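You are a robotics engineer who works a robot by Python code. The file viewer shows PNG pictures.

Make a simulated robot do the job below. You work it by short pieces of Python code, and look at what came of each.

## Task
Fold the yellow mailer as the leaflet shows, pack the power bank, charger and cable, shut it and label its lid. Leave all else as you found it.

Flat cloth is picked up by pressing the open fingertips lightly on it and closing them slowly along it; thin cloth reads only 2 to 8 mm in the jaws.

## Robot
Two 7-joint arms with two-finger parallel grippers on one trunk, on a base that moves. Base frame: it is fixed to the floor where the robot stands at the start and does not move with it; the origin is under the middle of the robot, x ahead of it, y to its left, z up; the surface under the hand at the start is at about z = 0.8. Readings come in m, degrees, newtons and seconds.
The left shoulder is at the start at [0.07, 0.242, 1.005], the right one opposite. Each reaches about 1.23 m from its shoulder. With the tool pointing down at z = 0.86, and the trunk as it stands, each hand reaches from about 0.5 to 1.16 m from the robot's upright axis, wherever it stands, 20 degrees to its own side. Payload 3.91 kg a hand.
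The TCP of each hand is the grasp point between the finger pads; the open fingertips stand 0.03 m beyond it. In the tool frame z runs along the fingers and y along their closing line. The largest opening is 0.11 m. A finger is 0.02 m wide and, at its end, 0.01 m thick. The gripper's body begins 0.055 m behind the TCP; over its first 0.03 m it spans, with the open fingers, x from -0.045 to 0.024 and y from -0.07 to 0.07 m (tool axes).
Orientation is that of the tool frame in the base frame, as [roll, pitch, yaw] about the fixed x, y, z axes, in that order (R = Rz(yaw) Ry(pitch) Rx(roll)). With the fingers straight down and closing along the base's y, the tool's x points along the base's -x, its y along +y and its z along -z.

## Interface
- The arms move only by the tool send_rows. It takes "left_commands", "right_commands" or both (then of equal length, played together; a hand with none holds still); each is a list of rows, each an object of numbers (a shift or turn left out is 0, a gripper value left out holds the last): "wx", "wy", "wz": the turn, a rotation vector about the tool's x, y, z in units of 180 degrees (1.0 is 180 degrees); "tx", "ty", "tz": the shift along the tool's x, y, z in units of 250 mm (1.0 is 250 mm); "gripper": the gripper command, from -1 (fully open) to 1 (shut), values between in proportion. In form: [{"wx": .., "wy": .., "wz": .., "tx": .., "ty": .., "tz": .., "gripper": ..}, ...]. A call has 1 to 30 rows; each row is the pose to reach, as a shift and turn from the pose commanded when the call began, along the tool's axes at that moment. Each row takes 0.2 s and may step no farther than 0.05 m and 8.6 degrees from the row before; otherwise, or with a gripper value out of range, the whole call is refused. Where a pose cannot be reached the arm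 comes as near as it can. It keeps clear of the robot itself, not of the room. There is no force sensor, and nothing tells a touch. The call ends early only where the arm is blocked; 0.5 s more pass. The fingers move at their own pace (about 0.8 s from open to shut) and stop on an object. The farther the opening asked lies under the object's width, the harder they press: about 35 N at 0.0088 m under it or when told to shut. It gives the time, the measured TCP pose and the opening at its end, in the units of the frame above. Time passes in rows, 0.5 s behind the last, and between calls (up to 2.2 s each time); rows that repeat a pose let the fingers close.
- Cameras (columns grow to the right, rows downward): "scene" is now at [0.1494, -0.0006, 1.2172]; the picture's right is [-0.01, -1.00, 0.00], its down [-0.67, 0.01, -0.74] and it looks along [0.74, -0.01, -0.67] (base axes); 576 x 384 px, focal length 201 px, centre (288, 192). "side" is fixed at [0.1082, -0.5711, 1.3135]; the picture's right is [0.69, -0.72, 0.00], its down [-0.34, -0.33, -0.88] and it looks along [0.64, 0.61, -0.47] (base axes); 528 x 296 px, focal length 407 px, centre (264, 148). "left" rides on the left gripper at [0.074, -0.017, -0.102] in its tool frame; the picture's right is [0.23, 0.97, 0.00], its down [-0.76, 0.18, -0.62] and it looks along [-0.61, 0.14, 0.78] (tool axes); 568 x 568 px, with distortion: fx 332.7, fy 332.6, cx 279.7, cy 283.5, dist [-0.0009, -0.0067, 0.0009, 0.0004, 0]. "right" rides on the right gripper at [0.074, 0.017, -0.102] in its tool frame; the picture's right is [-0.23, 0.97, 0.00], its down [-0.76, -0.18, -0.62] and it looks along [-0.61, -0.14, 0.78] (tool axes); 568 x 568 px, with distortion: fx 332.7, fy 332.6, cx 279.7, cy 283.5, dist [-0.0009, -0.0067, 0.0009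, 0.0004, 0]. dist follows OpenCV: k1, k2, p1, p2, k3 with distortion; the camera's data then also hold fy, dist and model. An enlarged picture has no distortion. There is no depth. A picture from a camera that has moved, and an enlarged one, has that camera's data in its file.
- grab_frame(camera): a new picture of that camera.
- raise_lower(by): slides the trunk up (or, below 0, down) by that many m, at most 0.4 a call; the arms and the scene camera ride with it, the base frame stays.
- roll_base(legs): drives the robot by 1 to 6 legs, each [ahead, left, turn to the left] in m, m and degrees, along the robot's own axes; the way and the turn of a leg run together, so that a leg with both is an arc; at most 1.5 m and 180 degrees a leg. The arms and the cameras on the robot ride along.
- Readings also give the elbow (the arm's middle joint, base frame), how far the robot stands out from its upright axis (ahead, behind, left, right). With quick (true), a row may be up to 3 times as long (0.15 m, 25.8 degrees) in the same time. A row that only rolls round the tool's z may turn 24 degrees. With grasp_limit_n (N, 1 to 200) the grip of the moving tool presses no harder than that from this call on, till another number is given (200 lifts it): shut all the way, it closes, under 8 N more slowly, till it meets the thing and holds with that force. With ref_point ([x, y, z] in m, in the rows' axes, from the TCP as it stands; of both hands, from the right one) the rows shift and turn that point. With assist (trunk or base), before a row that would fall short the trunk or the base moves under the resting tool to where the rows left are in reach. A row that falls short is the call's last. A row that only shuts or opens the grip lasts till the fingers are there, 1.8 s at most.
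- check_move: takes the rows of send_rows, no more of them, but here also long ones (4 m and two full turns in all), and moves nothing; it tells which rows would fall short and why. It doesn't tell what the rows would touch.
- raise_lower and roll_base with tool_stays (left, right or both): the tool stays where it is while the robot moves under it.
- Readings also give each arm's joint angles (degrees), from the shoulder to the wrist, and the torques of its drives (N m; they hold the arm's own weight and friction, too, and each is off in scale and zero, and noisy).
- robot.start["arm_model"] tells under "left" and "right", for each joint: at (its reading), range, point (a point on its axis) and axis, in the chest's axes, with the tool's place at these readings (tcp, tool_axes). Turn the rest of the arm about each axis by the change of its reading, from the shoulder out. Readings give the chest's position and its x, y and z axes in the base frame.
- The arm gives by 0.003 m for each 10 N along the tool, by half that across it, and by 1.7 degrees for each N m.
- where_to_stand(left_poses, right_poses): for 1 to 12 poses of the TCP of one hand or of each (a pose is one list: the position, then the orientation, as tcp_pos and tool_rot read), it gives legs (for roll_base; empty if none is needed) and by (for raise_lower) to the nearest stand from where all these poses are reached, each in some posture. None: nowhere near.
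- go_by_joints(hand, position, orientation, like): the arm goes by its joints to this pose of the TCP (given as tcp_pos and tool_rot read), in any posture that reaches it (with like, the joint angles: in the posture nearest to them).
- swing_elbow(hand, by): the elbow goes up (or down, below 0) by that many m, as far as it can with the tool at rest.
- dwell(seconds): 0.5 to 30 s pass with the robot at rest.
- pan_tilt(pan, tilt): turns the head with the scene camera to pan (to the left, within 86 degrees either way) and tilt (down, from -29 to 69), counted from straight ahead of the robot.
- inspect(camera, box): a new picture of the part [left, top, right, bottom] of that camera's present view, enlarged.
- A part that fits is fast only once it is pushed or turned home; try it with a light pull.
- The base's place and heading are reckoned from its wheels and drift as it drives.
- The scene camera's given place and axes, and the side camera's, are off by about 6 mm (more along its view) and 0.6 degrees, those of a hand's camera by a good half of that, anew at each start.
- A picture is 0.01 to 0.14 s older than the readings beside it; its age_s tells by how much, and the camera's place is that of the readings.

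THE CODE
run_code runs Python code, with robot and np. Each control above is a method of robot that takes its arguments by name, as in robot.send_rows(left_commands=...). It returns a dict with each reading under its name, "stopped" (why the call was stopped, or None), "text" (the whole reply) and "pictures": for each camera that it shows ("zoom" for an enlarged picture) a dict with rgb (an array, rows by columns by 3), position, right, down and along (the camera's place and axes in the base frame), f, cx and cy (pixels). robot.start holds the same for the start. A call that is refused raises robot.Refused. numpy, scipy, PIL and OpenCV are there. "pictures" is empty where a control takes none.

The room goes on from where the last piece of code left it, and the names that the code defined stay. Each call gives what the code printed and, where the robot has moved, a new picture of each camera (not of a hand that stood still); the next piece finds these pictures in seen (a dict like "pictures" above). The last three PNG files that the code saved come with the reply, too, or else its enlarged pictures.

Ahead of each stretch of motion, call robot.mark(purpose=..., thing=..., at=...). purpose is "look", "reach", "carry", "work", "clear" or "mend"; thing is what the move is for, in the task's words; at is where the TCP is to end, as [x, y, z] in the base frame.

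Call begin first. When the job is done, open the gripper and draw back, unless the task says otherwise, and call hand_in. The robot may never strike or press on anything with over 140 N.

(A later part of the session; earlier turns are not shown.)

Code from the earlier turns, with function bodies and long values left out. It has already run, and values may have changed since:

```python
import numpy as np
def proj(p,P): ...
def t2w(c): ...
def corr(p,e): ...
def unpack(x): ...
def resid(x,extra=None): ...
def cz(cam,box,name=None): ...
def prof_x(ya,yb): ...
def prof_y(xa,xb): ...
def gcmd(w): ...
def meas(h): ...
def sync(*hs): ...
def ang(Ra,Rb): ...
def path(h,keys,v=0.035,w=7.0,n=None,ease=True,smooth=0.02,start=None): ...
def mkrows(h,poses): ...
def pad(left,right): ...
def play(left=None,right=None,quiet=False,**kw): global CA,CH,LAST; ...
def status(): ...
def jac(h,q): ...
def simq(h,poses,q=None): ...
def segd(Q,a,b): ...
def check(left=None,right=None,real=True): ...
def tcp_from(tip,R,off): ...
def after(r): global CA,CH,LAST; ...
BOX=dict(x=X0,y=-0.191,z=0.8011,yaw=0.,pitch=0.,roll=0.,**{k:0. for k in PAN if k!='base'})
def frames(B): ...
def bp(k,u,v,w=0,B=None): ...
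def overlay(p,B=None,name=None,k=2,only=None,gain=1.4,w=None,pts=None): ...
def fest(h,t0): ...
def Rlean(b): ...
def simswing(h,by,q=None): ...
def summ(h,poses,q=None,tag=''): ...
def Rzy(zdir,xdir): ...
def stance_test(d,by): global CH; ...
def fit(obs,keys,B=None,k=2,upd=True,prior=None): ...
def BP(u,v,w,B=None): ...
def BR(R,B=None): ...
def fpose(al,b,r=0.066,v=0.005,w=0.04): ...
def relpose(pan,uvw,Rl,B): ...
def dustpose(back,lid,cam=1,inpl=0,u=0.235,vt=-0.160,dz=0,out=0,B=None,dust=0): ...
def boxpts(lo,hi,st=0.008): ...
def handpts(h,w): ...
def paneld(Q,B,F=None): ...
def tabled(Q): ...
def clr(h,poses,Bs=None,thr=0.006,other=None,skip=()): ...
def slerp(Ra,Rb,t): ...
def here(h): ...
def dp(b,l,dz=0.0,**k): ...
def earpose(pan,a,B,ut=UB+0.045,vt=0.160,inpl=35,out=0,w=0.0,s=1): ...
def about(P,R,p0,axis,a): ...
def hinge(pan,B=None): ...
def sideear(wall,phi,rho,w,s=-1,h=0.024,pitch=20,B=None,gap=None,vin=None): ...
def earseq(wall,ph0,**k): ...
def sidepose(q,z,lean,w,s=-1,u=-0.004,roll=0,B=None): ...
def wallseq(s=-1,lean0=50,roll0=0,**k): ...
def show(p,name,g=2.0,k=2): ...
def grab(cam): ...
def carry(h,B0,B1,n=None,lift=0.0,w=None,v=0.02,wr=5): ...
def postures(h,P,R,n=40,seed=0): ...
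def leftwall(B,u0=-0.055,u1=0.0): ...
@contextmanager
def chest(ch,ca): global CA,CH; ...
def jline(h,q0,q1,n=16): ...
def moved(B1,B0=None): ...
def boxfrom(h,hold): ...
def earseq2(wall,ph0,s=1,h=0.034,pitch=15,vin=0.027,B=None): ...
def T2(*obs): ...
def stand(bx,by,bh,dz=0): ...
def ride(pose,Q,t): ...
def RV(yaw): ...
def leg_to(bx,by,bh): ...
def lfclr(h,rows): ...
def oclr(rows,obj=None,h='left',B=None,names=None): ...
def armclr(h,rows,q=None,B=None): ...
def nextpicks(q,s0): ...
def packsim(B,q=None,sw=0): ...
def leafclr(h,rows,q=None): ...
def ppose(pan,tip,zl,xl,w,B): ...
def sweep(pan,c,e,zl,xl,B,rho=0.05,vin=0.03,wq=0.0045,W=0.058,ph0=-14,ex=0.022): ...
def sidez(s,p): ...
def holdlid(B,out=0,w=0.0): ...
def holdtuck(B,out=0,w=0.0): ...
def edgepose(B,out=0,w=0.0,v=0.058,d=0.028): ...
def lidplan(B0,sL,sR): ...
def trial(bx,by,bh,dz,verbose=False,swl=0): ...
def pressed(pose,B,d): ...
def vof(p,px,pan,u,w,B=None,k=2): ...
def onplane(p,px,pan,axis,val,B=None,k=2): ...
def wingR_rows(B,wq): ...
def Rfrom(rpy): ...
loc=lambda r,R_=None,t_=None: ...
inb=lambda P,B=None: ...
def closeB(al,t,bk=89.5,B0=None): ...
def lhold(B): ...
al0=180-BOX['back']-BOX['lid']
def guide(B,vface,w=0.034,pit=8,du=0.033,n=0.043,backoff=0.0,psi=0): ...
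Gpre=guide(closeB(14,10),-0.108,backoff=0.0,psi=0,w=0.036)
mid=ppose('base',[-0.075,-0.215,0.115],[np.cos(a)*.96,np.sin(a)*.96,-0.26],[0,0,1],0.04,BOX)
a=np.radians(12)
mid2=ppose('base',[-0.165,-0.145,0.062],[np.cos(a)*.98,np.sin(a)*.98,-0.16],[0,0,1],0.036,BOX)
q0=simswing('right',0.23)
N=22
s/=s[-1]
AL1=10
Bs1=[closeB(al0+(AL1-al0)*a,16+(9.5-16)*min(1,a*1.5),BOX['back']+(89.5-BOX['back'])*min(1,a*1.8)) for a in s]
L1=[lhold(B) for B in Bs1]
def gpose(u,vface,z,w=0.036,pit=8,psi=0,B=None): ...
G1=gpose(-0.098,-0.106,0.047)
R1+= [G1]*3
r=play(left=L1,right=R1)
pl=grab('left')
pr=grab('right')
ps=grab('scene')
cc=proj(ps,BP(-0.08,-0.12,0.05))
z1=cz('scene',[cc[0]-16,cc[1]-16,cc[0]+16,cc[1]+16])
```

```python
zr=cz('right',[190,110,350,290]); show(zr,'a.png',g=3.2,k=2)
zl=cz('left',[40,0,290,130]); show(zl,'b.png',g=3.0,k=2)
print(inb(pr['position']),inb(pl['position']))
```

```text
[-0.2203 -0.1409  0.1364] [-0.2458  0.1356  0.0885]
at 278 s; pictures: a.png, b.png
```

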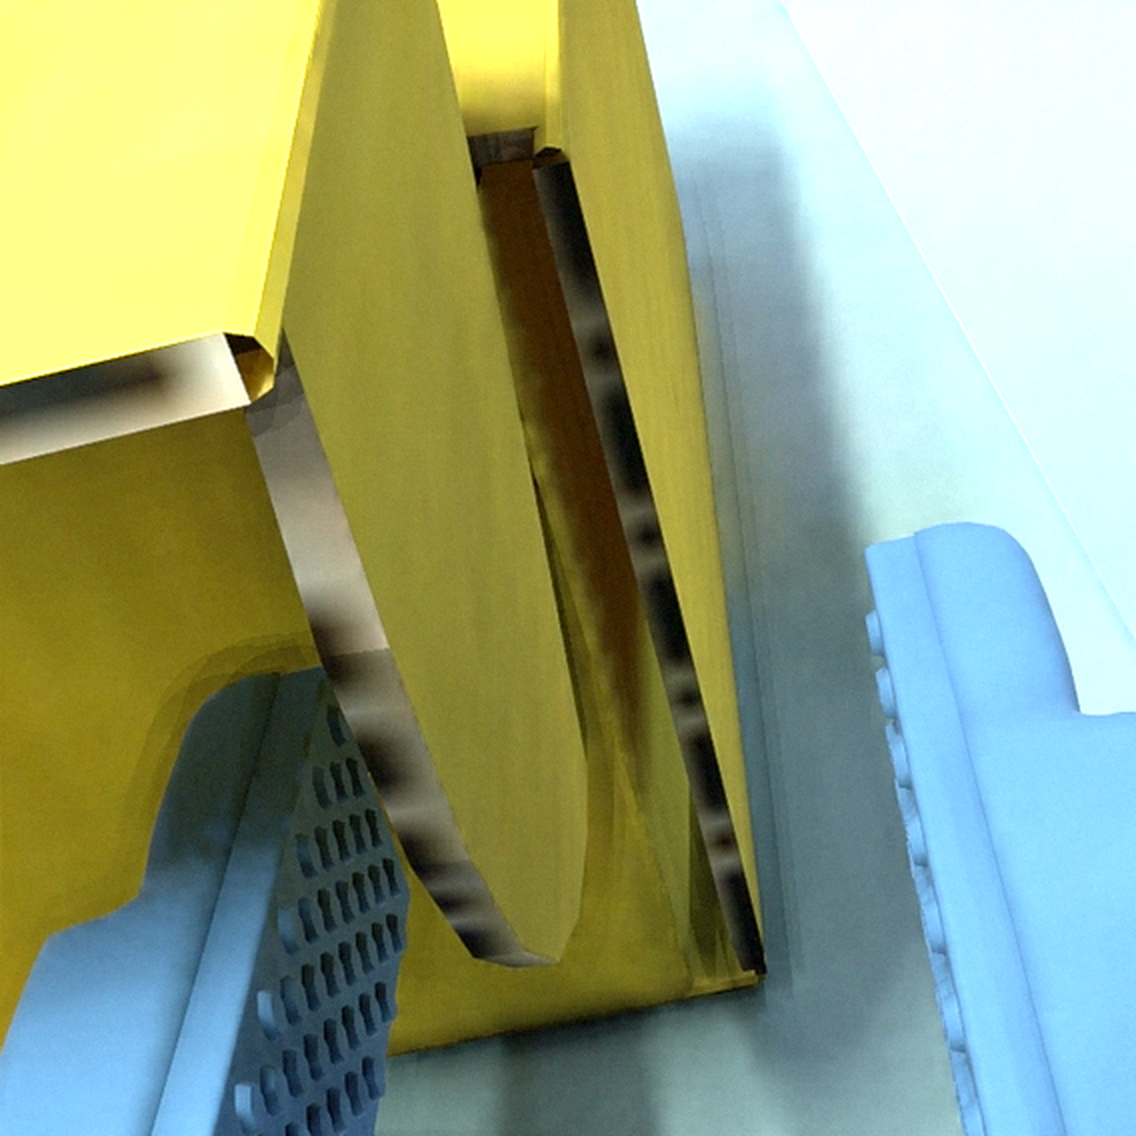

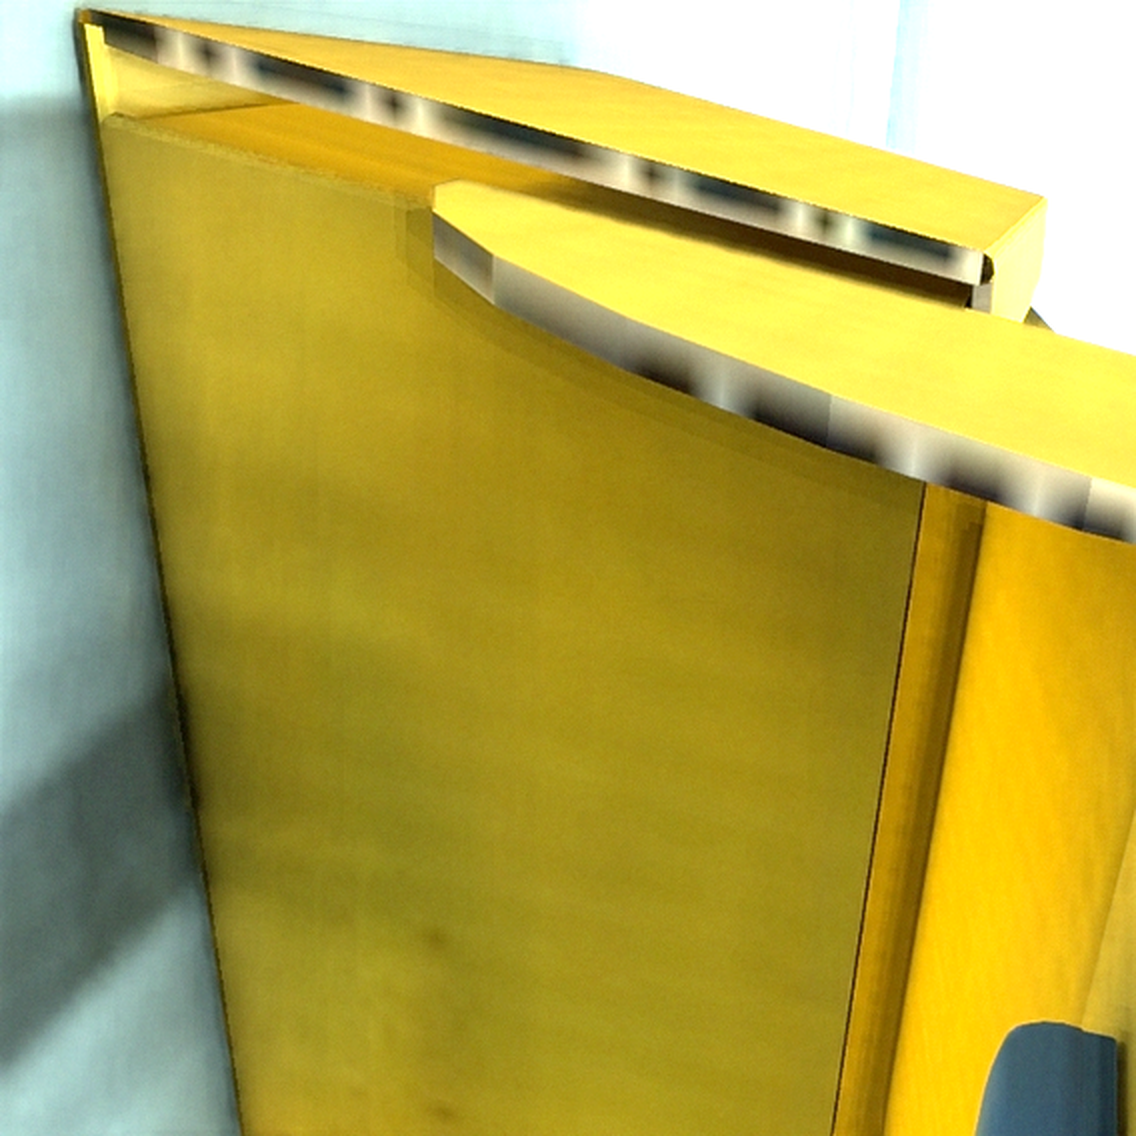

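```python
tR=inb(bp('wingR',0.3193,-0.192,0)); tL=inb(bp('wingL',0.3193,0.192,0)); print(tR,tL)
def onu(p,px,u): return np.round(onplane(p,px,'base',0,u)*1000,1)
print('R tip outer',onu(zr,(588,770),tR[0]))
for n,px,u in (('wall out top',(569,163),-0.078),('wall out bot',(765,972),-0.078),('wall in top',(533,170),-0.078),('wall in',(690,780),-0.078),('wall in bot',(742,970),-0.078),('ear bot',(690,970),-0.077),('ear',(625,780),-0.0785),('ear',(570,600),-0.0795)): print(n,onu(zr,px,u))
print('L tip outer',onu(zl,(458,179),tL[0]))
for n,px,u in (('wall out bot',(100,12),-0.078),('wall out top',(985,250),-0.078),('wall in bot',(105,42),-0.078),('wall in',(470,147),-0.078),('wall in top',(980,283),-0.078),('ear bot',(115,113),-0.077),('ear',(420,186),-0.0785)): print(n,onu(zl,px,u))
print('R finger pad',onu(zr,(322,668),-0.098), 'outer finger',onu(zr,(868,548),-0.097))
# scene
print(vof(z1,(599,175),'base',-0.0773,0.105),vof(z1,(591,545),'base',-0.1555,0.106),vof(z1,(624,275),'base',-0.078,0.078),vof(z1,(612,530),'base',-0.078,0.0),vof(z1,(483,600),'base',-0.11,0.058),vof(z1,(566,600),'base',-0.125,0.05))
```

```text
[-0.0853 -0.1162  0.035 ] [-0.0853  0.1206  0.0348]
R tip outer [ -85.3 -118.6   35.5]
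wall out top [ -78.  -128.4   79.6]
wall out bot [ -78.  -127.7    3.2]
wall in top [ -78.  -126.    79.7]
wall in [ -78.  -125.5   26.9]
wall in bot [ -78.  -125.6    4.1]
ear bot [ -77.  -120.8    4.4]
ear [ -78.5 -120.3   28.6]
ear [ -79.5 -120.3   47.6]
L tip outer [-85.3 119.7  35.2]
wall out bot [-78.  123.7   3.5]
wall out top [-78.  124.6  79.7]
wall in bot [-78.  121.8   3.5]
wall in [-78.  121.6  33.9]
wall in top [-78.  122.1  79.7]
ear bot [-77.  116.8   3. ]
ear [-78.5 117.8  29.6]
R finger pad [ -98.  -105.    58.2] outer finger [ -97.  -143.3   57.5]
(np.float64(-122.98), array([0.1, 0. ])) (np.float64(-123.49), array([0.1, 0.1])) (np.float64(-127.93), array([0.4, 0.3])) (np.float64(-127.36), array([1.6, 1.2])) (np.float64(-104.93), array([-15.5, -10.8])) (np.float64(-119.42), array([-1.2, -0.8]))
at 278 s; pictures: none, as the robot has not moved
```

```python
VF=-0.106-0.0167
G2=gpose(-0.098,VF,0.047)
rows=[gpose(-0.098,-0.106-0.0167*a,0.047) for a in (0.35,0.75,1.0)]
robot.mark(purpose="work",thing="right wing of the tuck flap (guide it to its slot)",at=[float(x) for x in G2[0]])
r=play(right=rows)
zr=cz('right',[130,120,290,300]); show(zr,'a.png',g=3.2,k=2)
z1=cz('scene',[cc[0]-16,cc[1]-16,cc[0]+16,cc[1]+16]); show(z1,'b.png',g=1.6,k=2)
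```

```text
left P [ 0.345  -0.2502  0.9059] err mm [-1.2 -1.2 -0.8] rot err [-0.1 -0.3 -0.3] w 0.0019 q [57.3, 46.8, -110.7, 120.2, -48.3, -83.4, 23.0] elb [0.1194, 0.2219, 1.1304]
right P [ 0.3472 -0.4544  0.8523] err mm [1.2 0.5 0. ] rot err [ 0.  -0.1 -0.1] w 0.0357 q [9.7, 26.4, -54.5, 112.6, -55.4, -63.7, -100.1] elb [-0.1366, -0.8387, 0.8643]
t 279.2 chest [-0.2868, -0.3788, 1.3533]
at 279 s; pictures: scene, right, side, a.png, b.png
```

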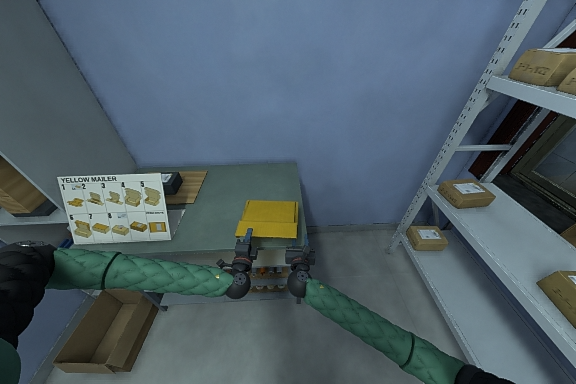

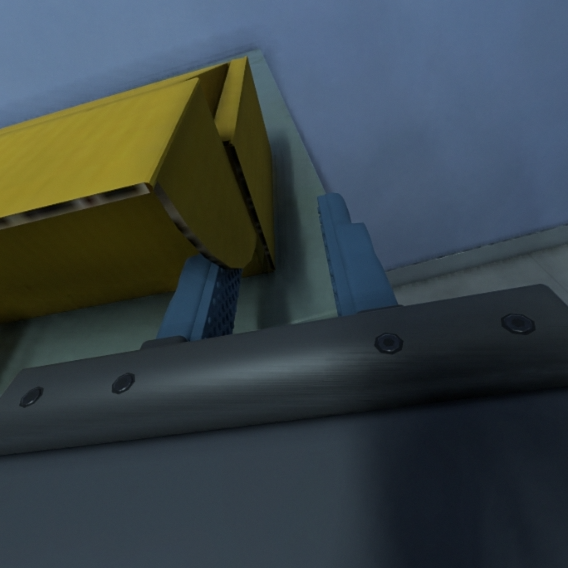

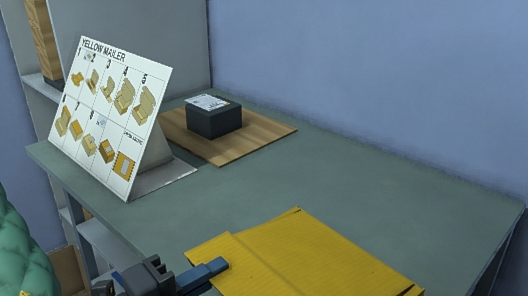

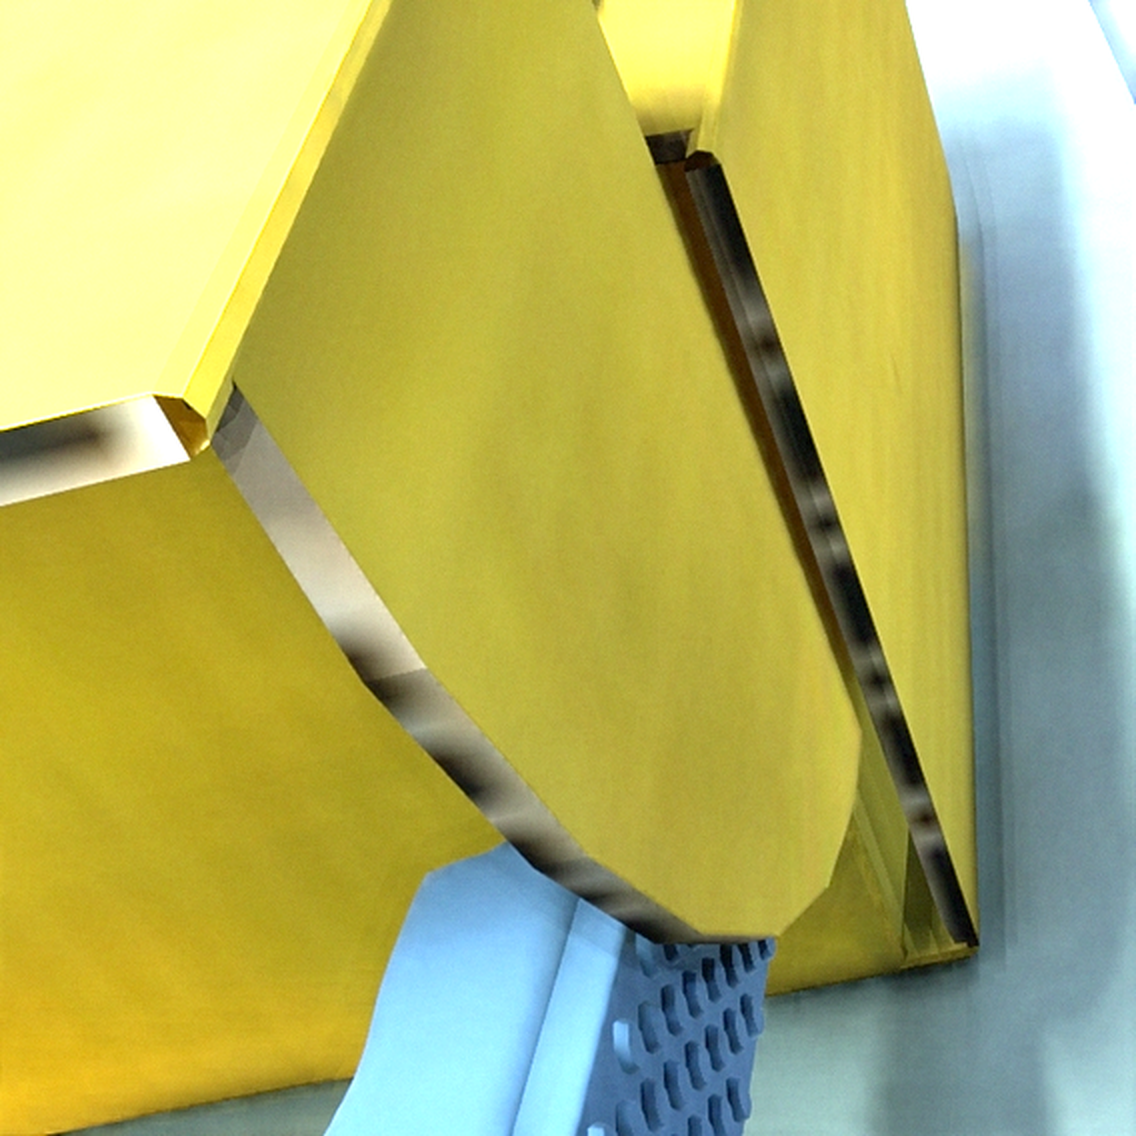

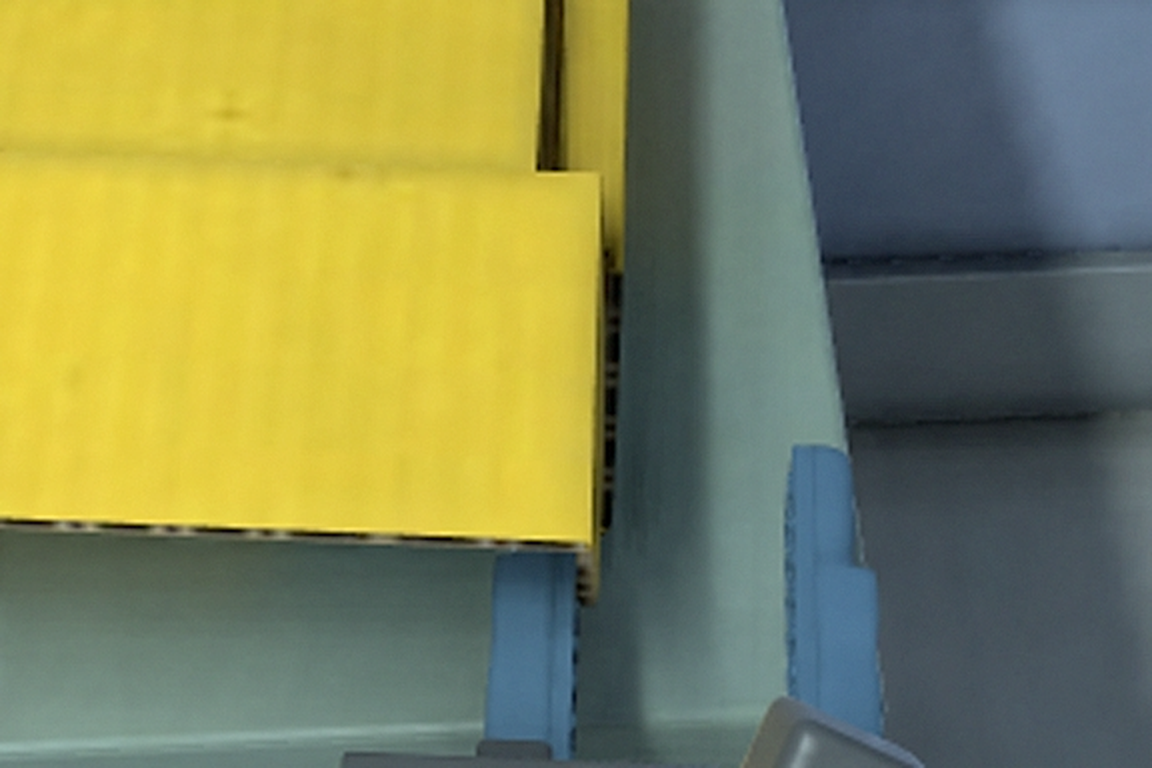

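```python
print('R tip outer',onu(zr,(861,732),tR[0]))
for n,px,u in (('wall out top',(720,163),-0.078),('wall out bot',(978,945),-0.078),('wall in top',(686,170),-0.078),('wall in',(910,830),-0.078),('wall in bot',(955,942),-0.078),('ear bot',(903,955),-0.077),('ear',(855,820),-0.0785)): print(n,onu(zr,px,u))
print(vof(z1,(598,600),'base',-0.125,0.05),vof(z1,(591,545),'base',-0.1555,0.106))
```

```text
R tip outer [ -85.3 -125.5   35.6]
wall out top [ -78.  -128.1   79.5]
wall out bot [ -78.  -127.5    3.1]
wall in top [ -78.  -125.7   79.6]
wall in [ -78.  -125.    18.5]
wall in bot [ -78.  -125.5    4.1]
ear bot [ -77.  -120.     2.7]
ear [ -78.5 -120.7   21.3]
(np.float64(-125.17), array([-1. , -0.7])) (np.float64(-123.68), array([0.1, 0.1]))
at 279 s; pictures: none, as the robot has not moved
```

```python
VF=-0.1212
Bs2=[closeB(a,9.5) for a in (8.6,6.4,5)]; L2=[lhold(B) for B in Bs2]
R2=[gpose(-0.098,v_,z_) for v_,z_ in ((-0.1216,0.0435),(VF,0.038),(VF,0.0345))]
clr('right',R2,[dict(B,wingR=90.) for B in Bs2],thr=0.012,other=L2)
robot.mark(purpose="work",thing="lid of the yellow mailer (wings into the side slots)",at=[float(x) for x in L2[-1][0]])
r=play(left=L2,right=R2); BOX.update(Bs2[-1]); BOX['wingR']=90.4
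zr=cz('right',[130,100,290,280]); show(zr,'a.png',g=3.2,k=2)
zl=cz('left',[60,0,310,130]); show(zl,'b.png',g=3.0,k=2)
z1=cz('scene',[cc[0]-16,cc[1]-16,cc[0]+16,cc[1]+16]); show(z1,'c.png',g=1.6,k=2)
tR=inb(bp('wingR',0.3193,-0.192,0)); tL=inb(bp('wingL',0.3193,0.192,0)); print(tR,tL)
```

```text
right 0 f-:wingR -1
right 1 f-:wingR -1
right 2 f-:wingR -1
left P [ 0.3446 -0.2498  0.8872] err mm [-0.1 -1.   0.4] rot err [-0.  -0.3 -0.3] w 0.0019 q [55.6, 45.3, -111.7, 116.5, -54.7, -85.6, 26.0] elb [0.1179, 0.2117, 1.1138]
right P [ 0.3463 -0.4542  0.8394] err mm [ 0.2 -0.8 -0.4] rot err [ 0.  -0.1 -0.2] w 0.0357 q [9.4, 26.2, -54.7, 111.2, -56.6, -63.1, -98.7] elb [-0.1406, -0.8376, 0.8623]
t 280.2 chest [-0.2864, -0.3789, 1.3536]
[-0.0809 -0.121   0.0207] [-0.0809  0.1206  0.0207]
at 280 s; pictures: scene, right, left, side, a.png, b.png, c.png
```

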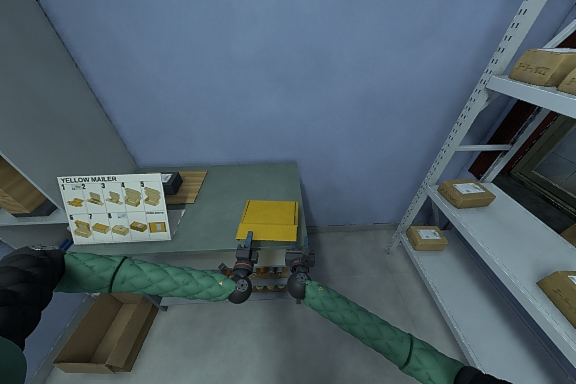

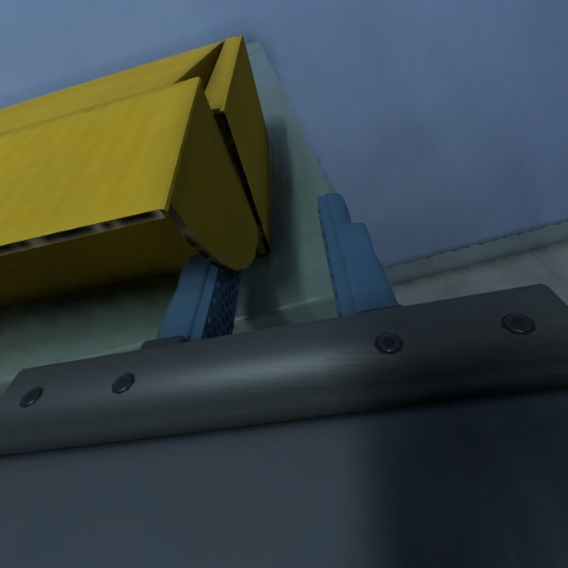

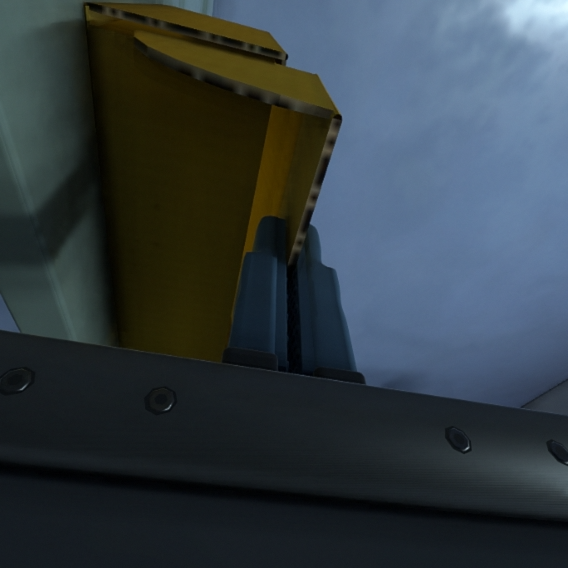

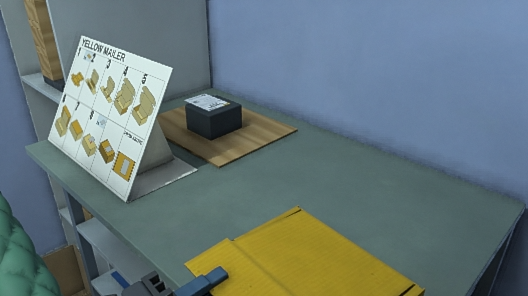

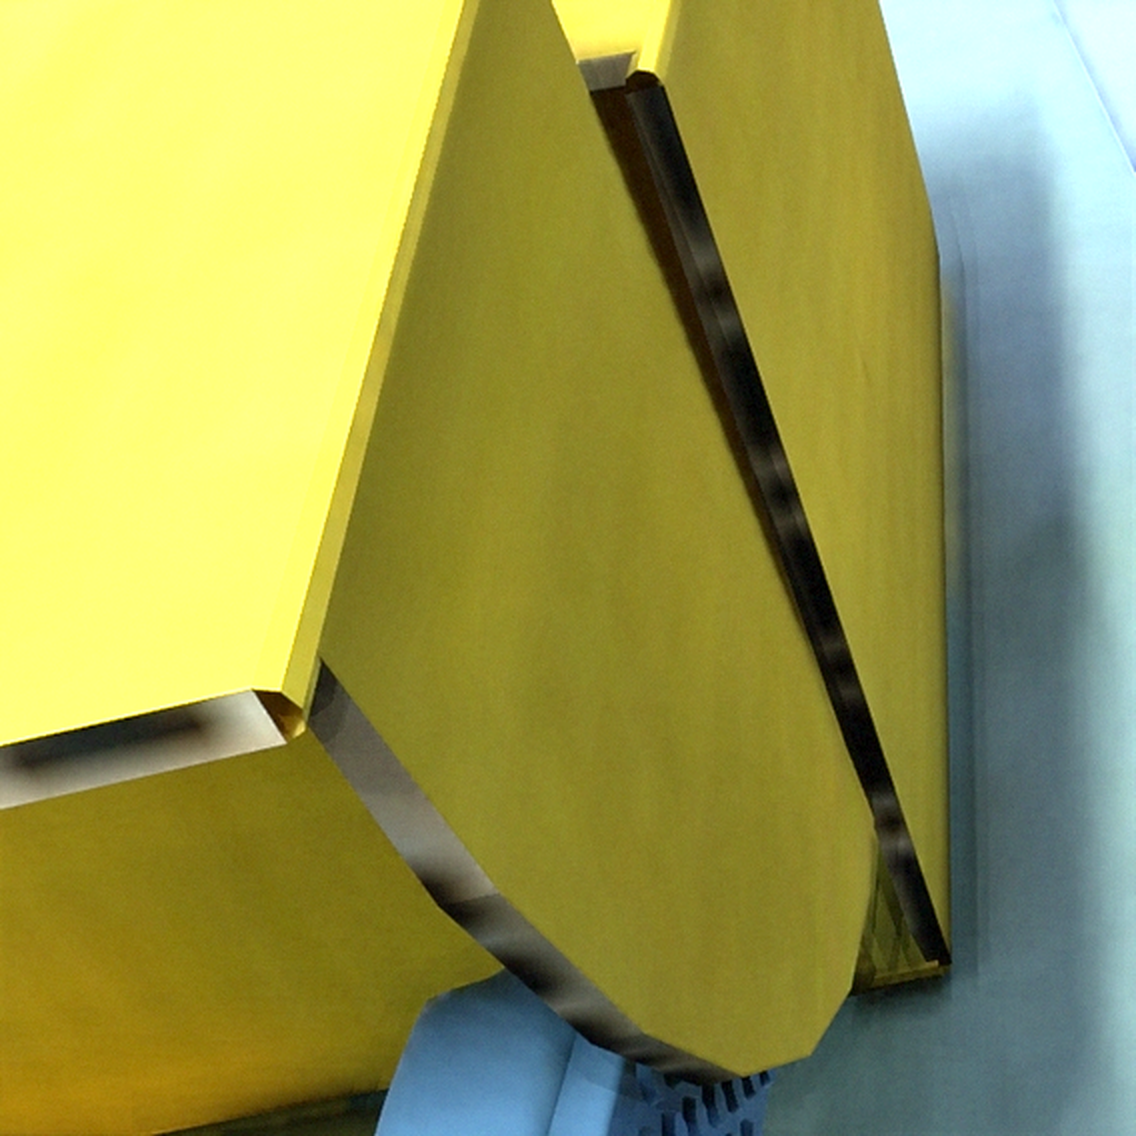

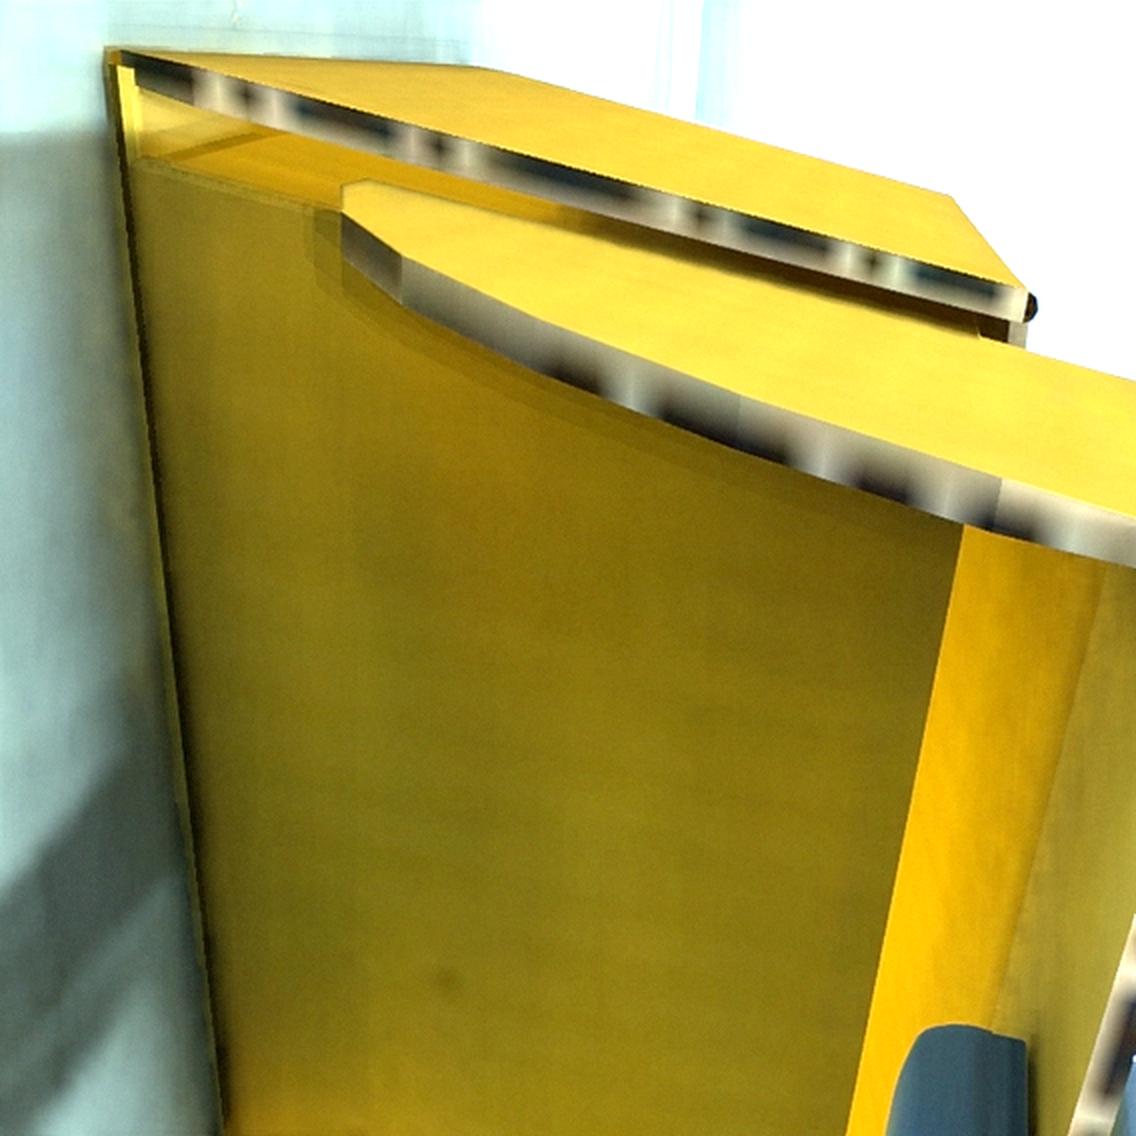

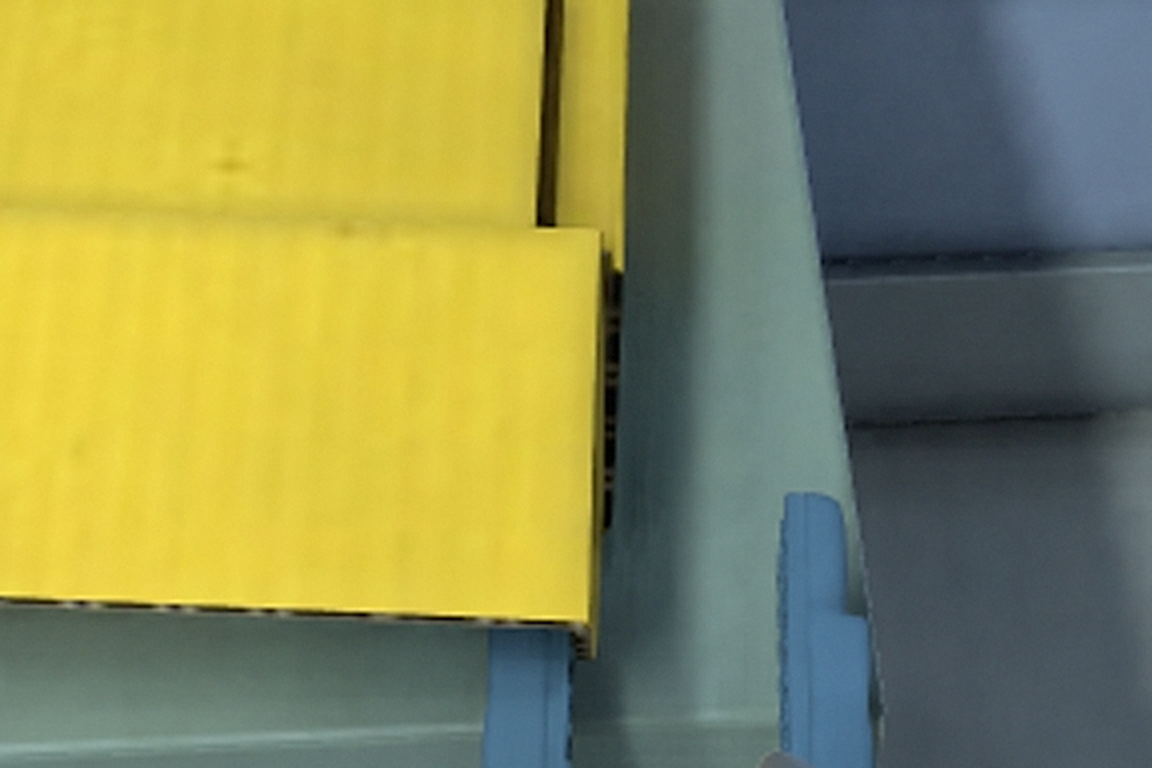

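```python
print('R tip outer',onu(zr,(876,833),tR[0]),'wall in',onu(zr,(868,800),-0.078),onu(zr,(925,965),-0.078))
print('L tip outer',onu(zl,(366,179),tL[0]),'wall in',onu(zl,(380,152),-0.078),'ear',onu(zl,(330,200),-0.0783))
print(vof(z1,(597,655),'base',-0.125,0.036),vof(z1,(589,620),'base',-0.157,0.086))
VF=-0.1193
Bs2=[closeB(a,9.5) for a in (4.8,4.3)]; L2=[lhold(B) for B in Bs2]
R2=[gpose(-0.098,v_,z_) for v_,z_ in ((VF,0.034),(VF,0.033))]
r=play(left=L2,right=R2); BOX.update(Bs2[-1])
zr=cz('right',[130,100,290,280]); show(zr,'a.png',g=3.2,k=2)
z1=cz('scene',[cc[0]-16,cc[1]-16,cc[0]+16,cc[1]+16]); show(z1,'c.png',g=1.6,k=2)
tR=inb(bp('wingR',0.3193,-0.192,0)); print(tR)
```

```text
R tip outer [ -80.9 -125.6   21.7] wall in [ -78.  -125.3   23.1] [ -78.  -125.2    4.3]
L tip outer [-80.9 119.4  20.6] wall in [-78.  121.3  21.1] ear [-78.3 116.9  16.9]
(np.float64(-125.42), array([-1.9, -1.3])) (np.float64(-123.84), array([1.1, 0.7]))
left P [ 0.3445 -0.2492  0.8837] err mm [-0.1 -0.4 -0.3] rot err [ 0.1 -0.4 -0.5] w 0.0019 q [55.3, 45.2, -111.8, 115.9, -55.9, -85.6, 26.5] elb [0.1184, 0.2085, 1.1091]
right P [ 0.3466 -0.4521  0.8381] err mm [ 0.3 -0.6 -0.2] rot err [ 0.  -0.1 -0.2] w 0.0357 q [9.3, 26.0, -54.8, 111.0, -56.8, -63.1, -98.6] elb [-0.1399, -0.8361, 0.8666]
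t 280.9 chest [-0.2865, -0.379, 1.3536]
[-0.0802 -0.121   0.0188]
at 281 s; pictures: scene, left, side, a.png, c.png
```

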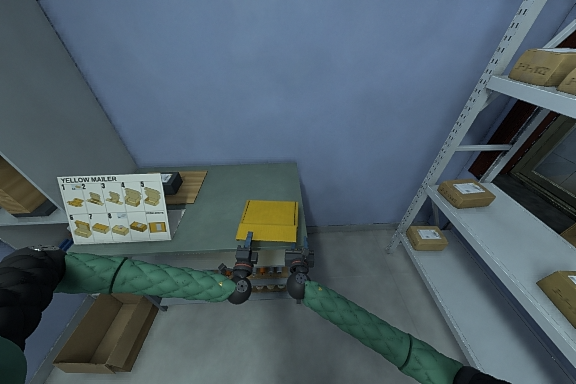

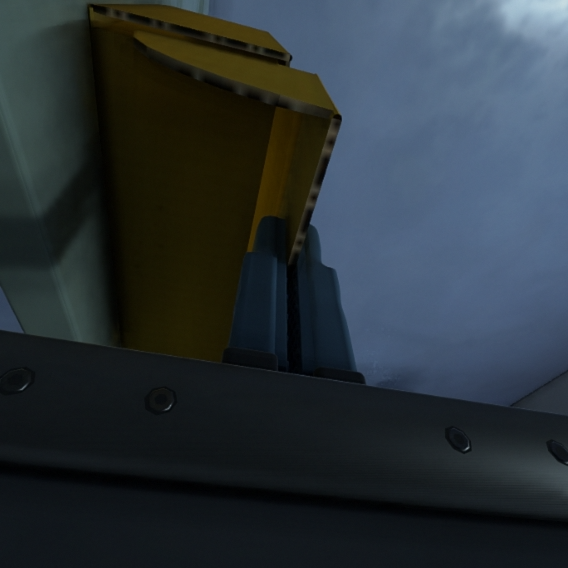

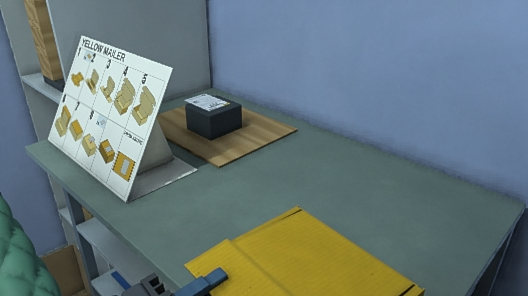

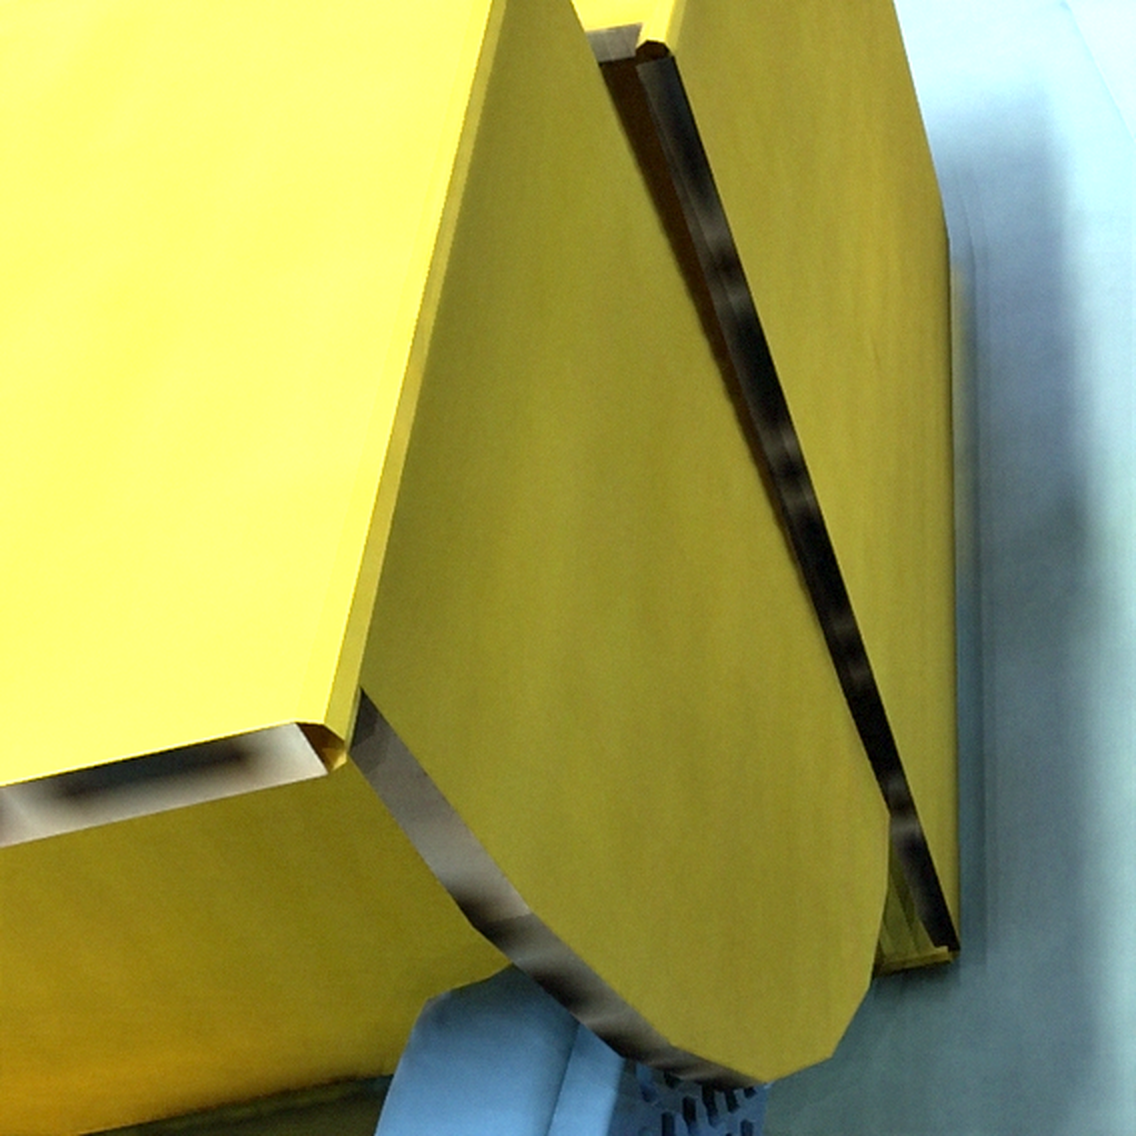

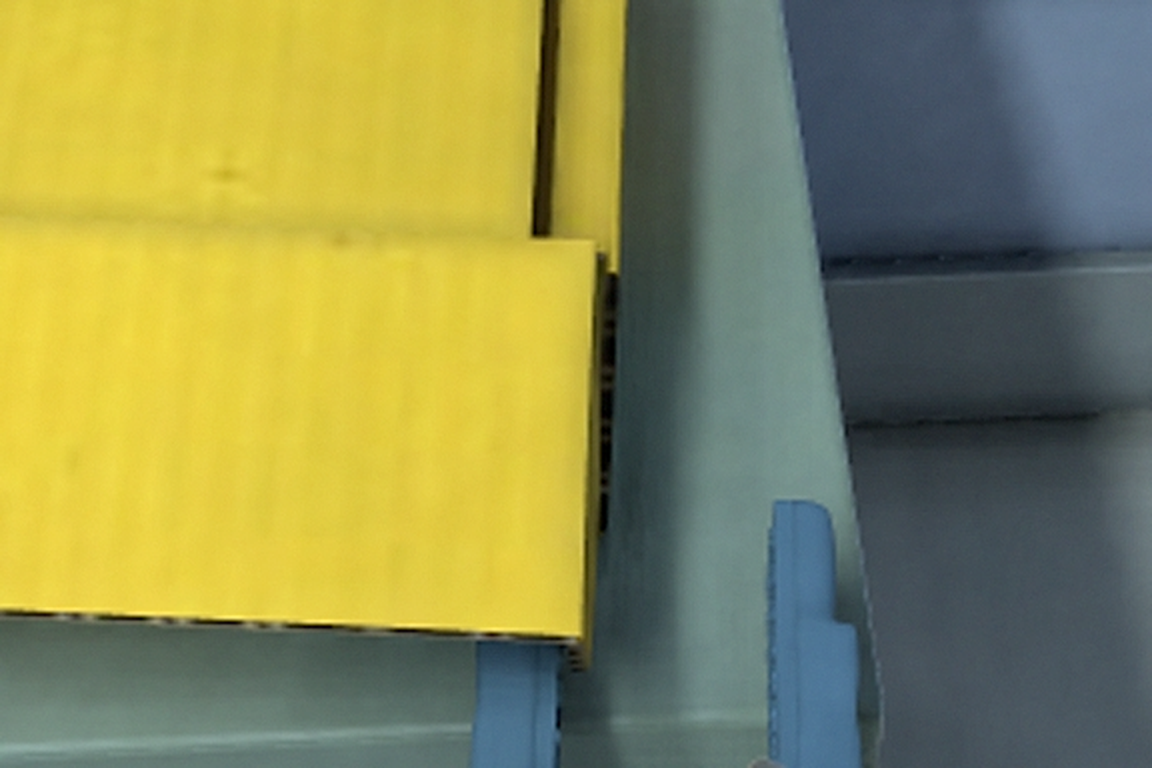

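```python
wq=0.0032; VO=-0.1218; vc=VO+wq/2
def gc(vc,z,w,u=-0.098): return gpose(u,vc+w/2,z,w)
R2=[gc(vc-0.009,0.033,0.034),gc(vc-0.001,0.033,0.018),gc(vc,0.033,0.008),gc(vc,0.033,wq),gc(vc,0.033,wq)]
robot.mark(purpose="work",thing="right wing of the tuck flap (guide it to its slot)",at=[float(x) for x in R2[-1][0]])
r=play(right=R2)
zr=cz('right',[200,90,360,270]); show(zr,'a.png',g=3.2,k=2)
z1=cz('scene',[cc[0]-16,cc[1]-16,cc[0]+16,cc[1]+16]); show(z1,'c.png',g=1.6,k=2)
```

```text
left P [ 0.3444 -0.2492  0.8838] err mm [-0.2 -0.4 -0.2] rot err [-0.  -0.4 -0.5] w 0.0019 q [55.3, 45.2, -111.8, 115.9, -55.8, -85.7, 26.6] elb [0.1184, 0.2085, 1.1091]
right P [ 0.3491 -0.4352  0.836 ] err mm [ 0.9 -0.7 -2.3] rot err [-0.2  0.1 -0. ] w 0.0038 q [10.3, 24.6, -55.9, 109.9, -56.8, -64.0, -99.1] elb [-0.1288, -0.8255, 0.861]
t 283.2 chest [-0.2869, -0.3791, 1.3533]
at 283 s; pictures: scene, right, side, a.png, c.png
```

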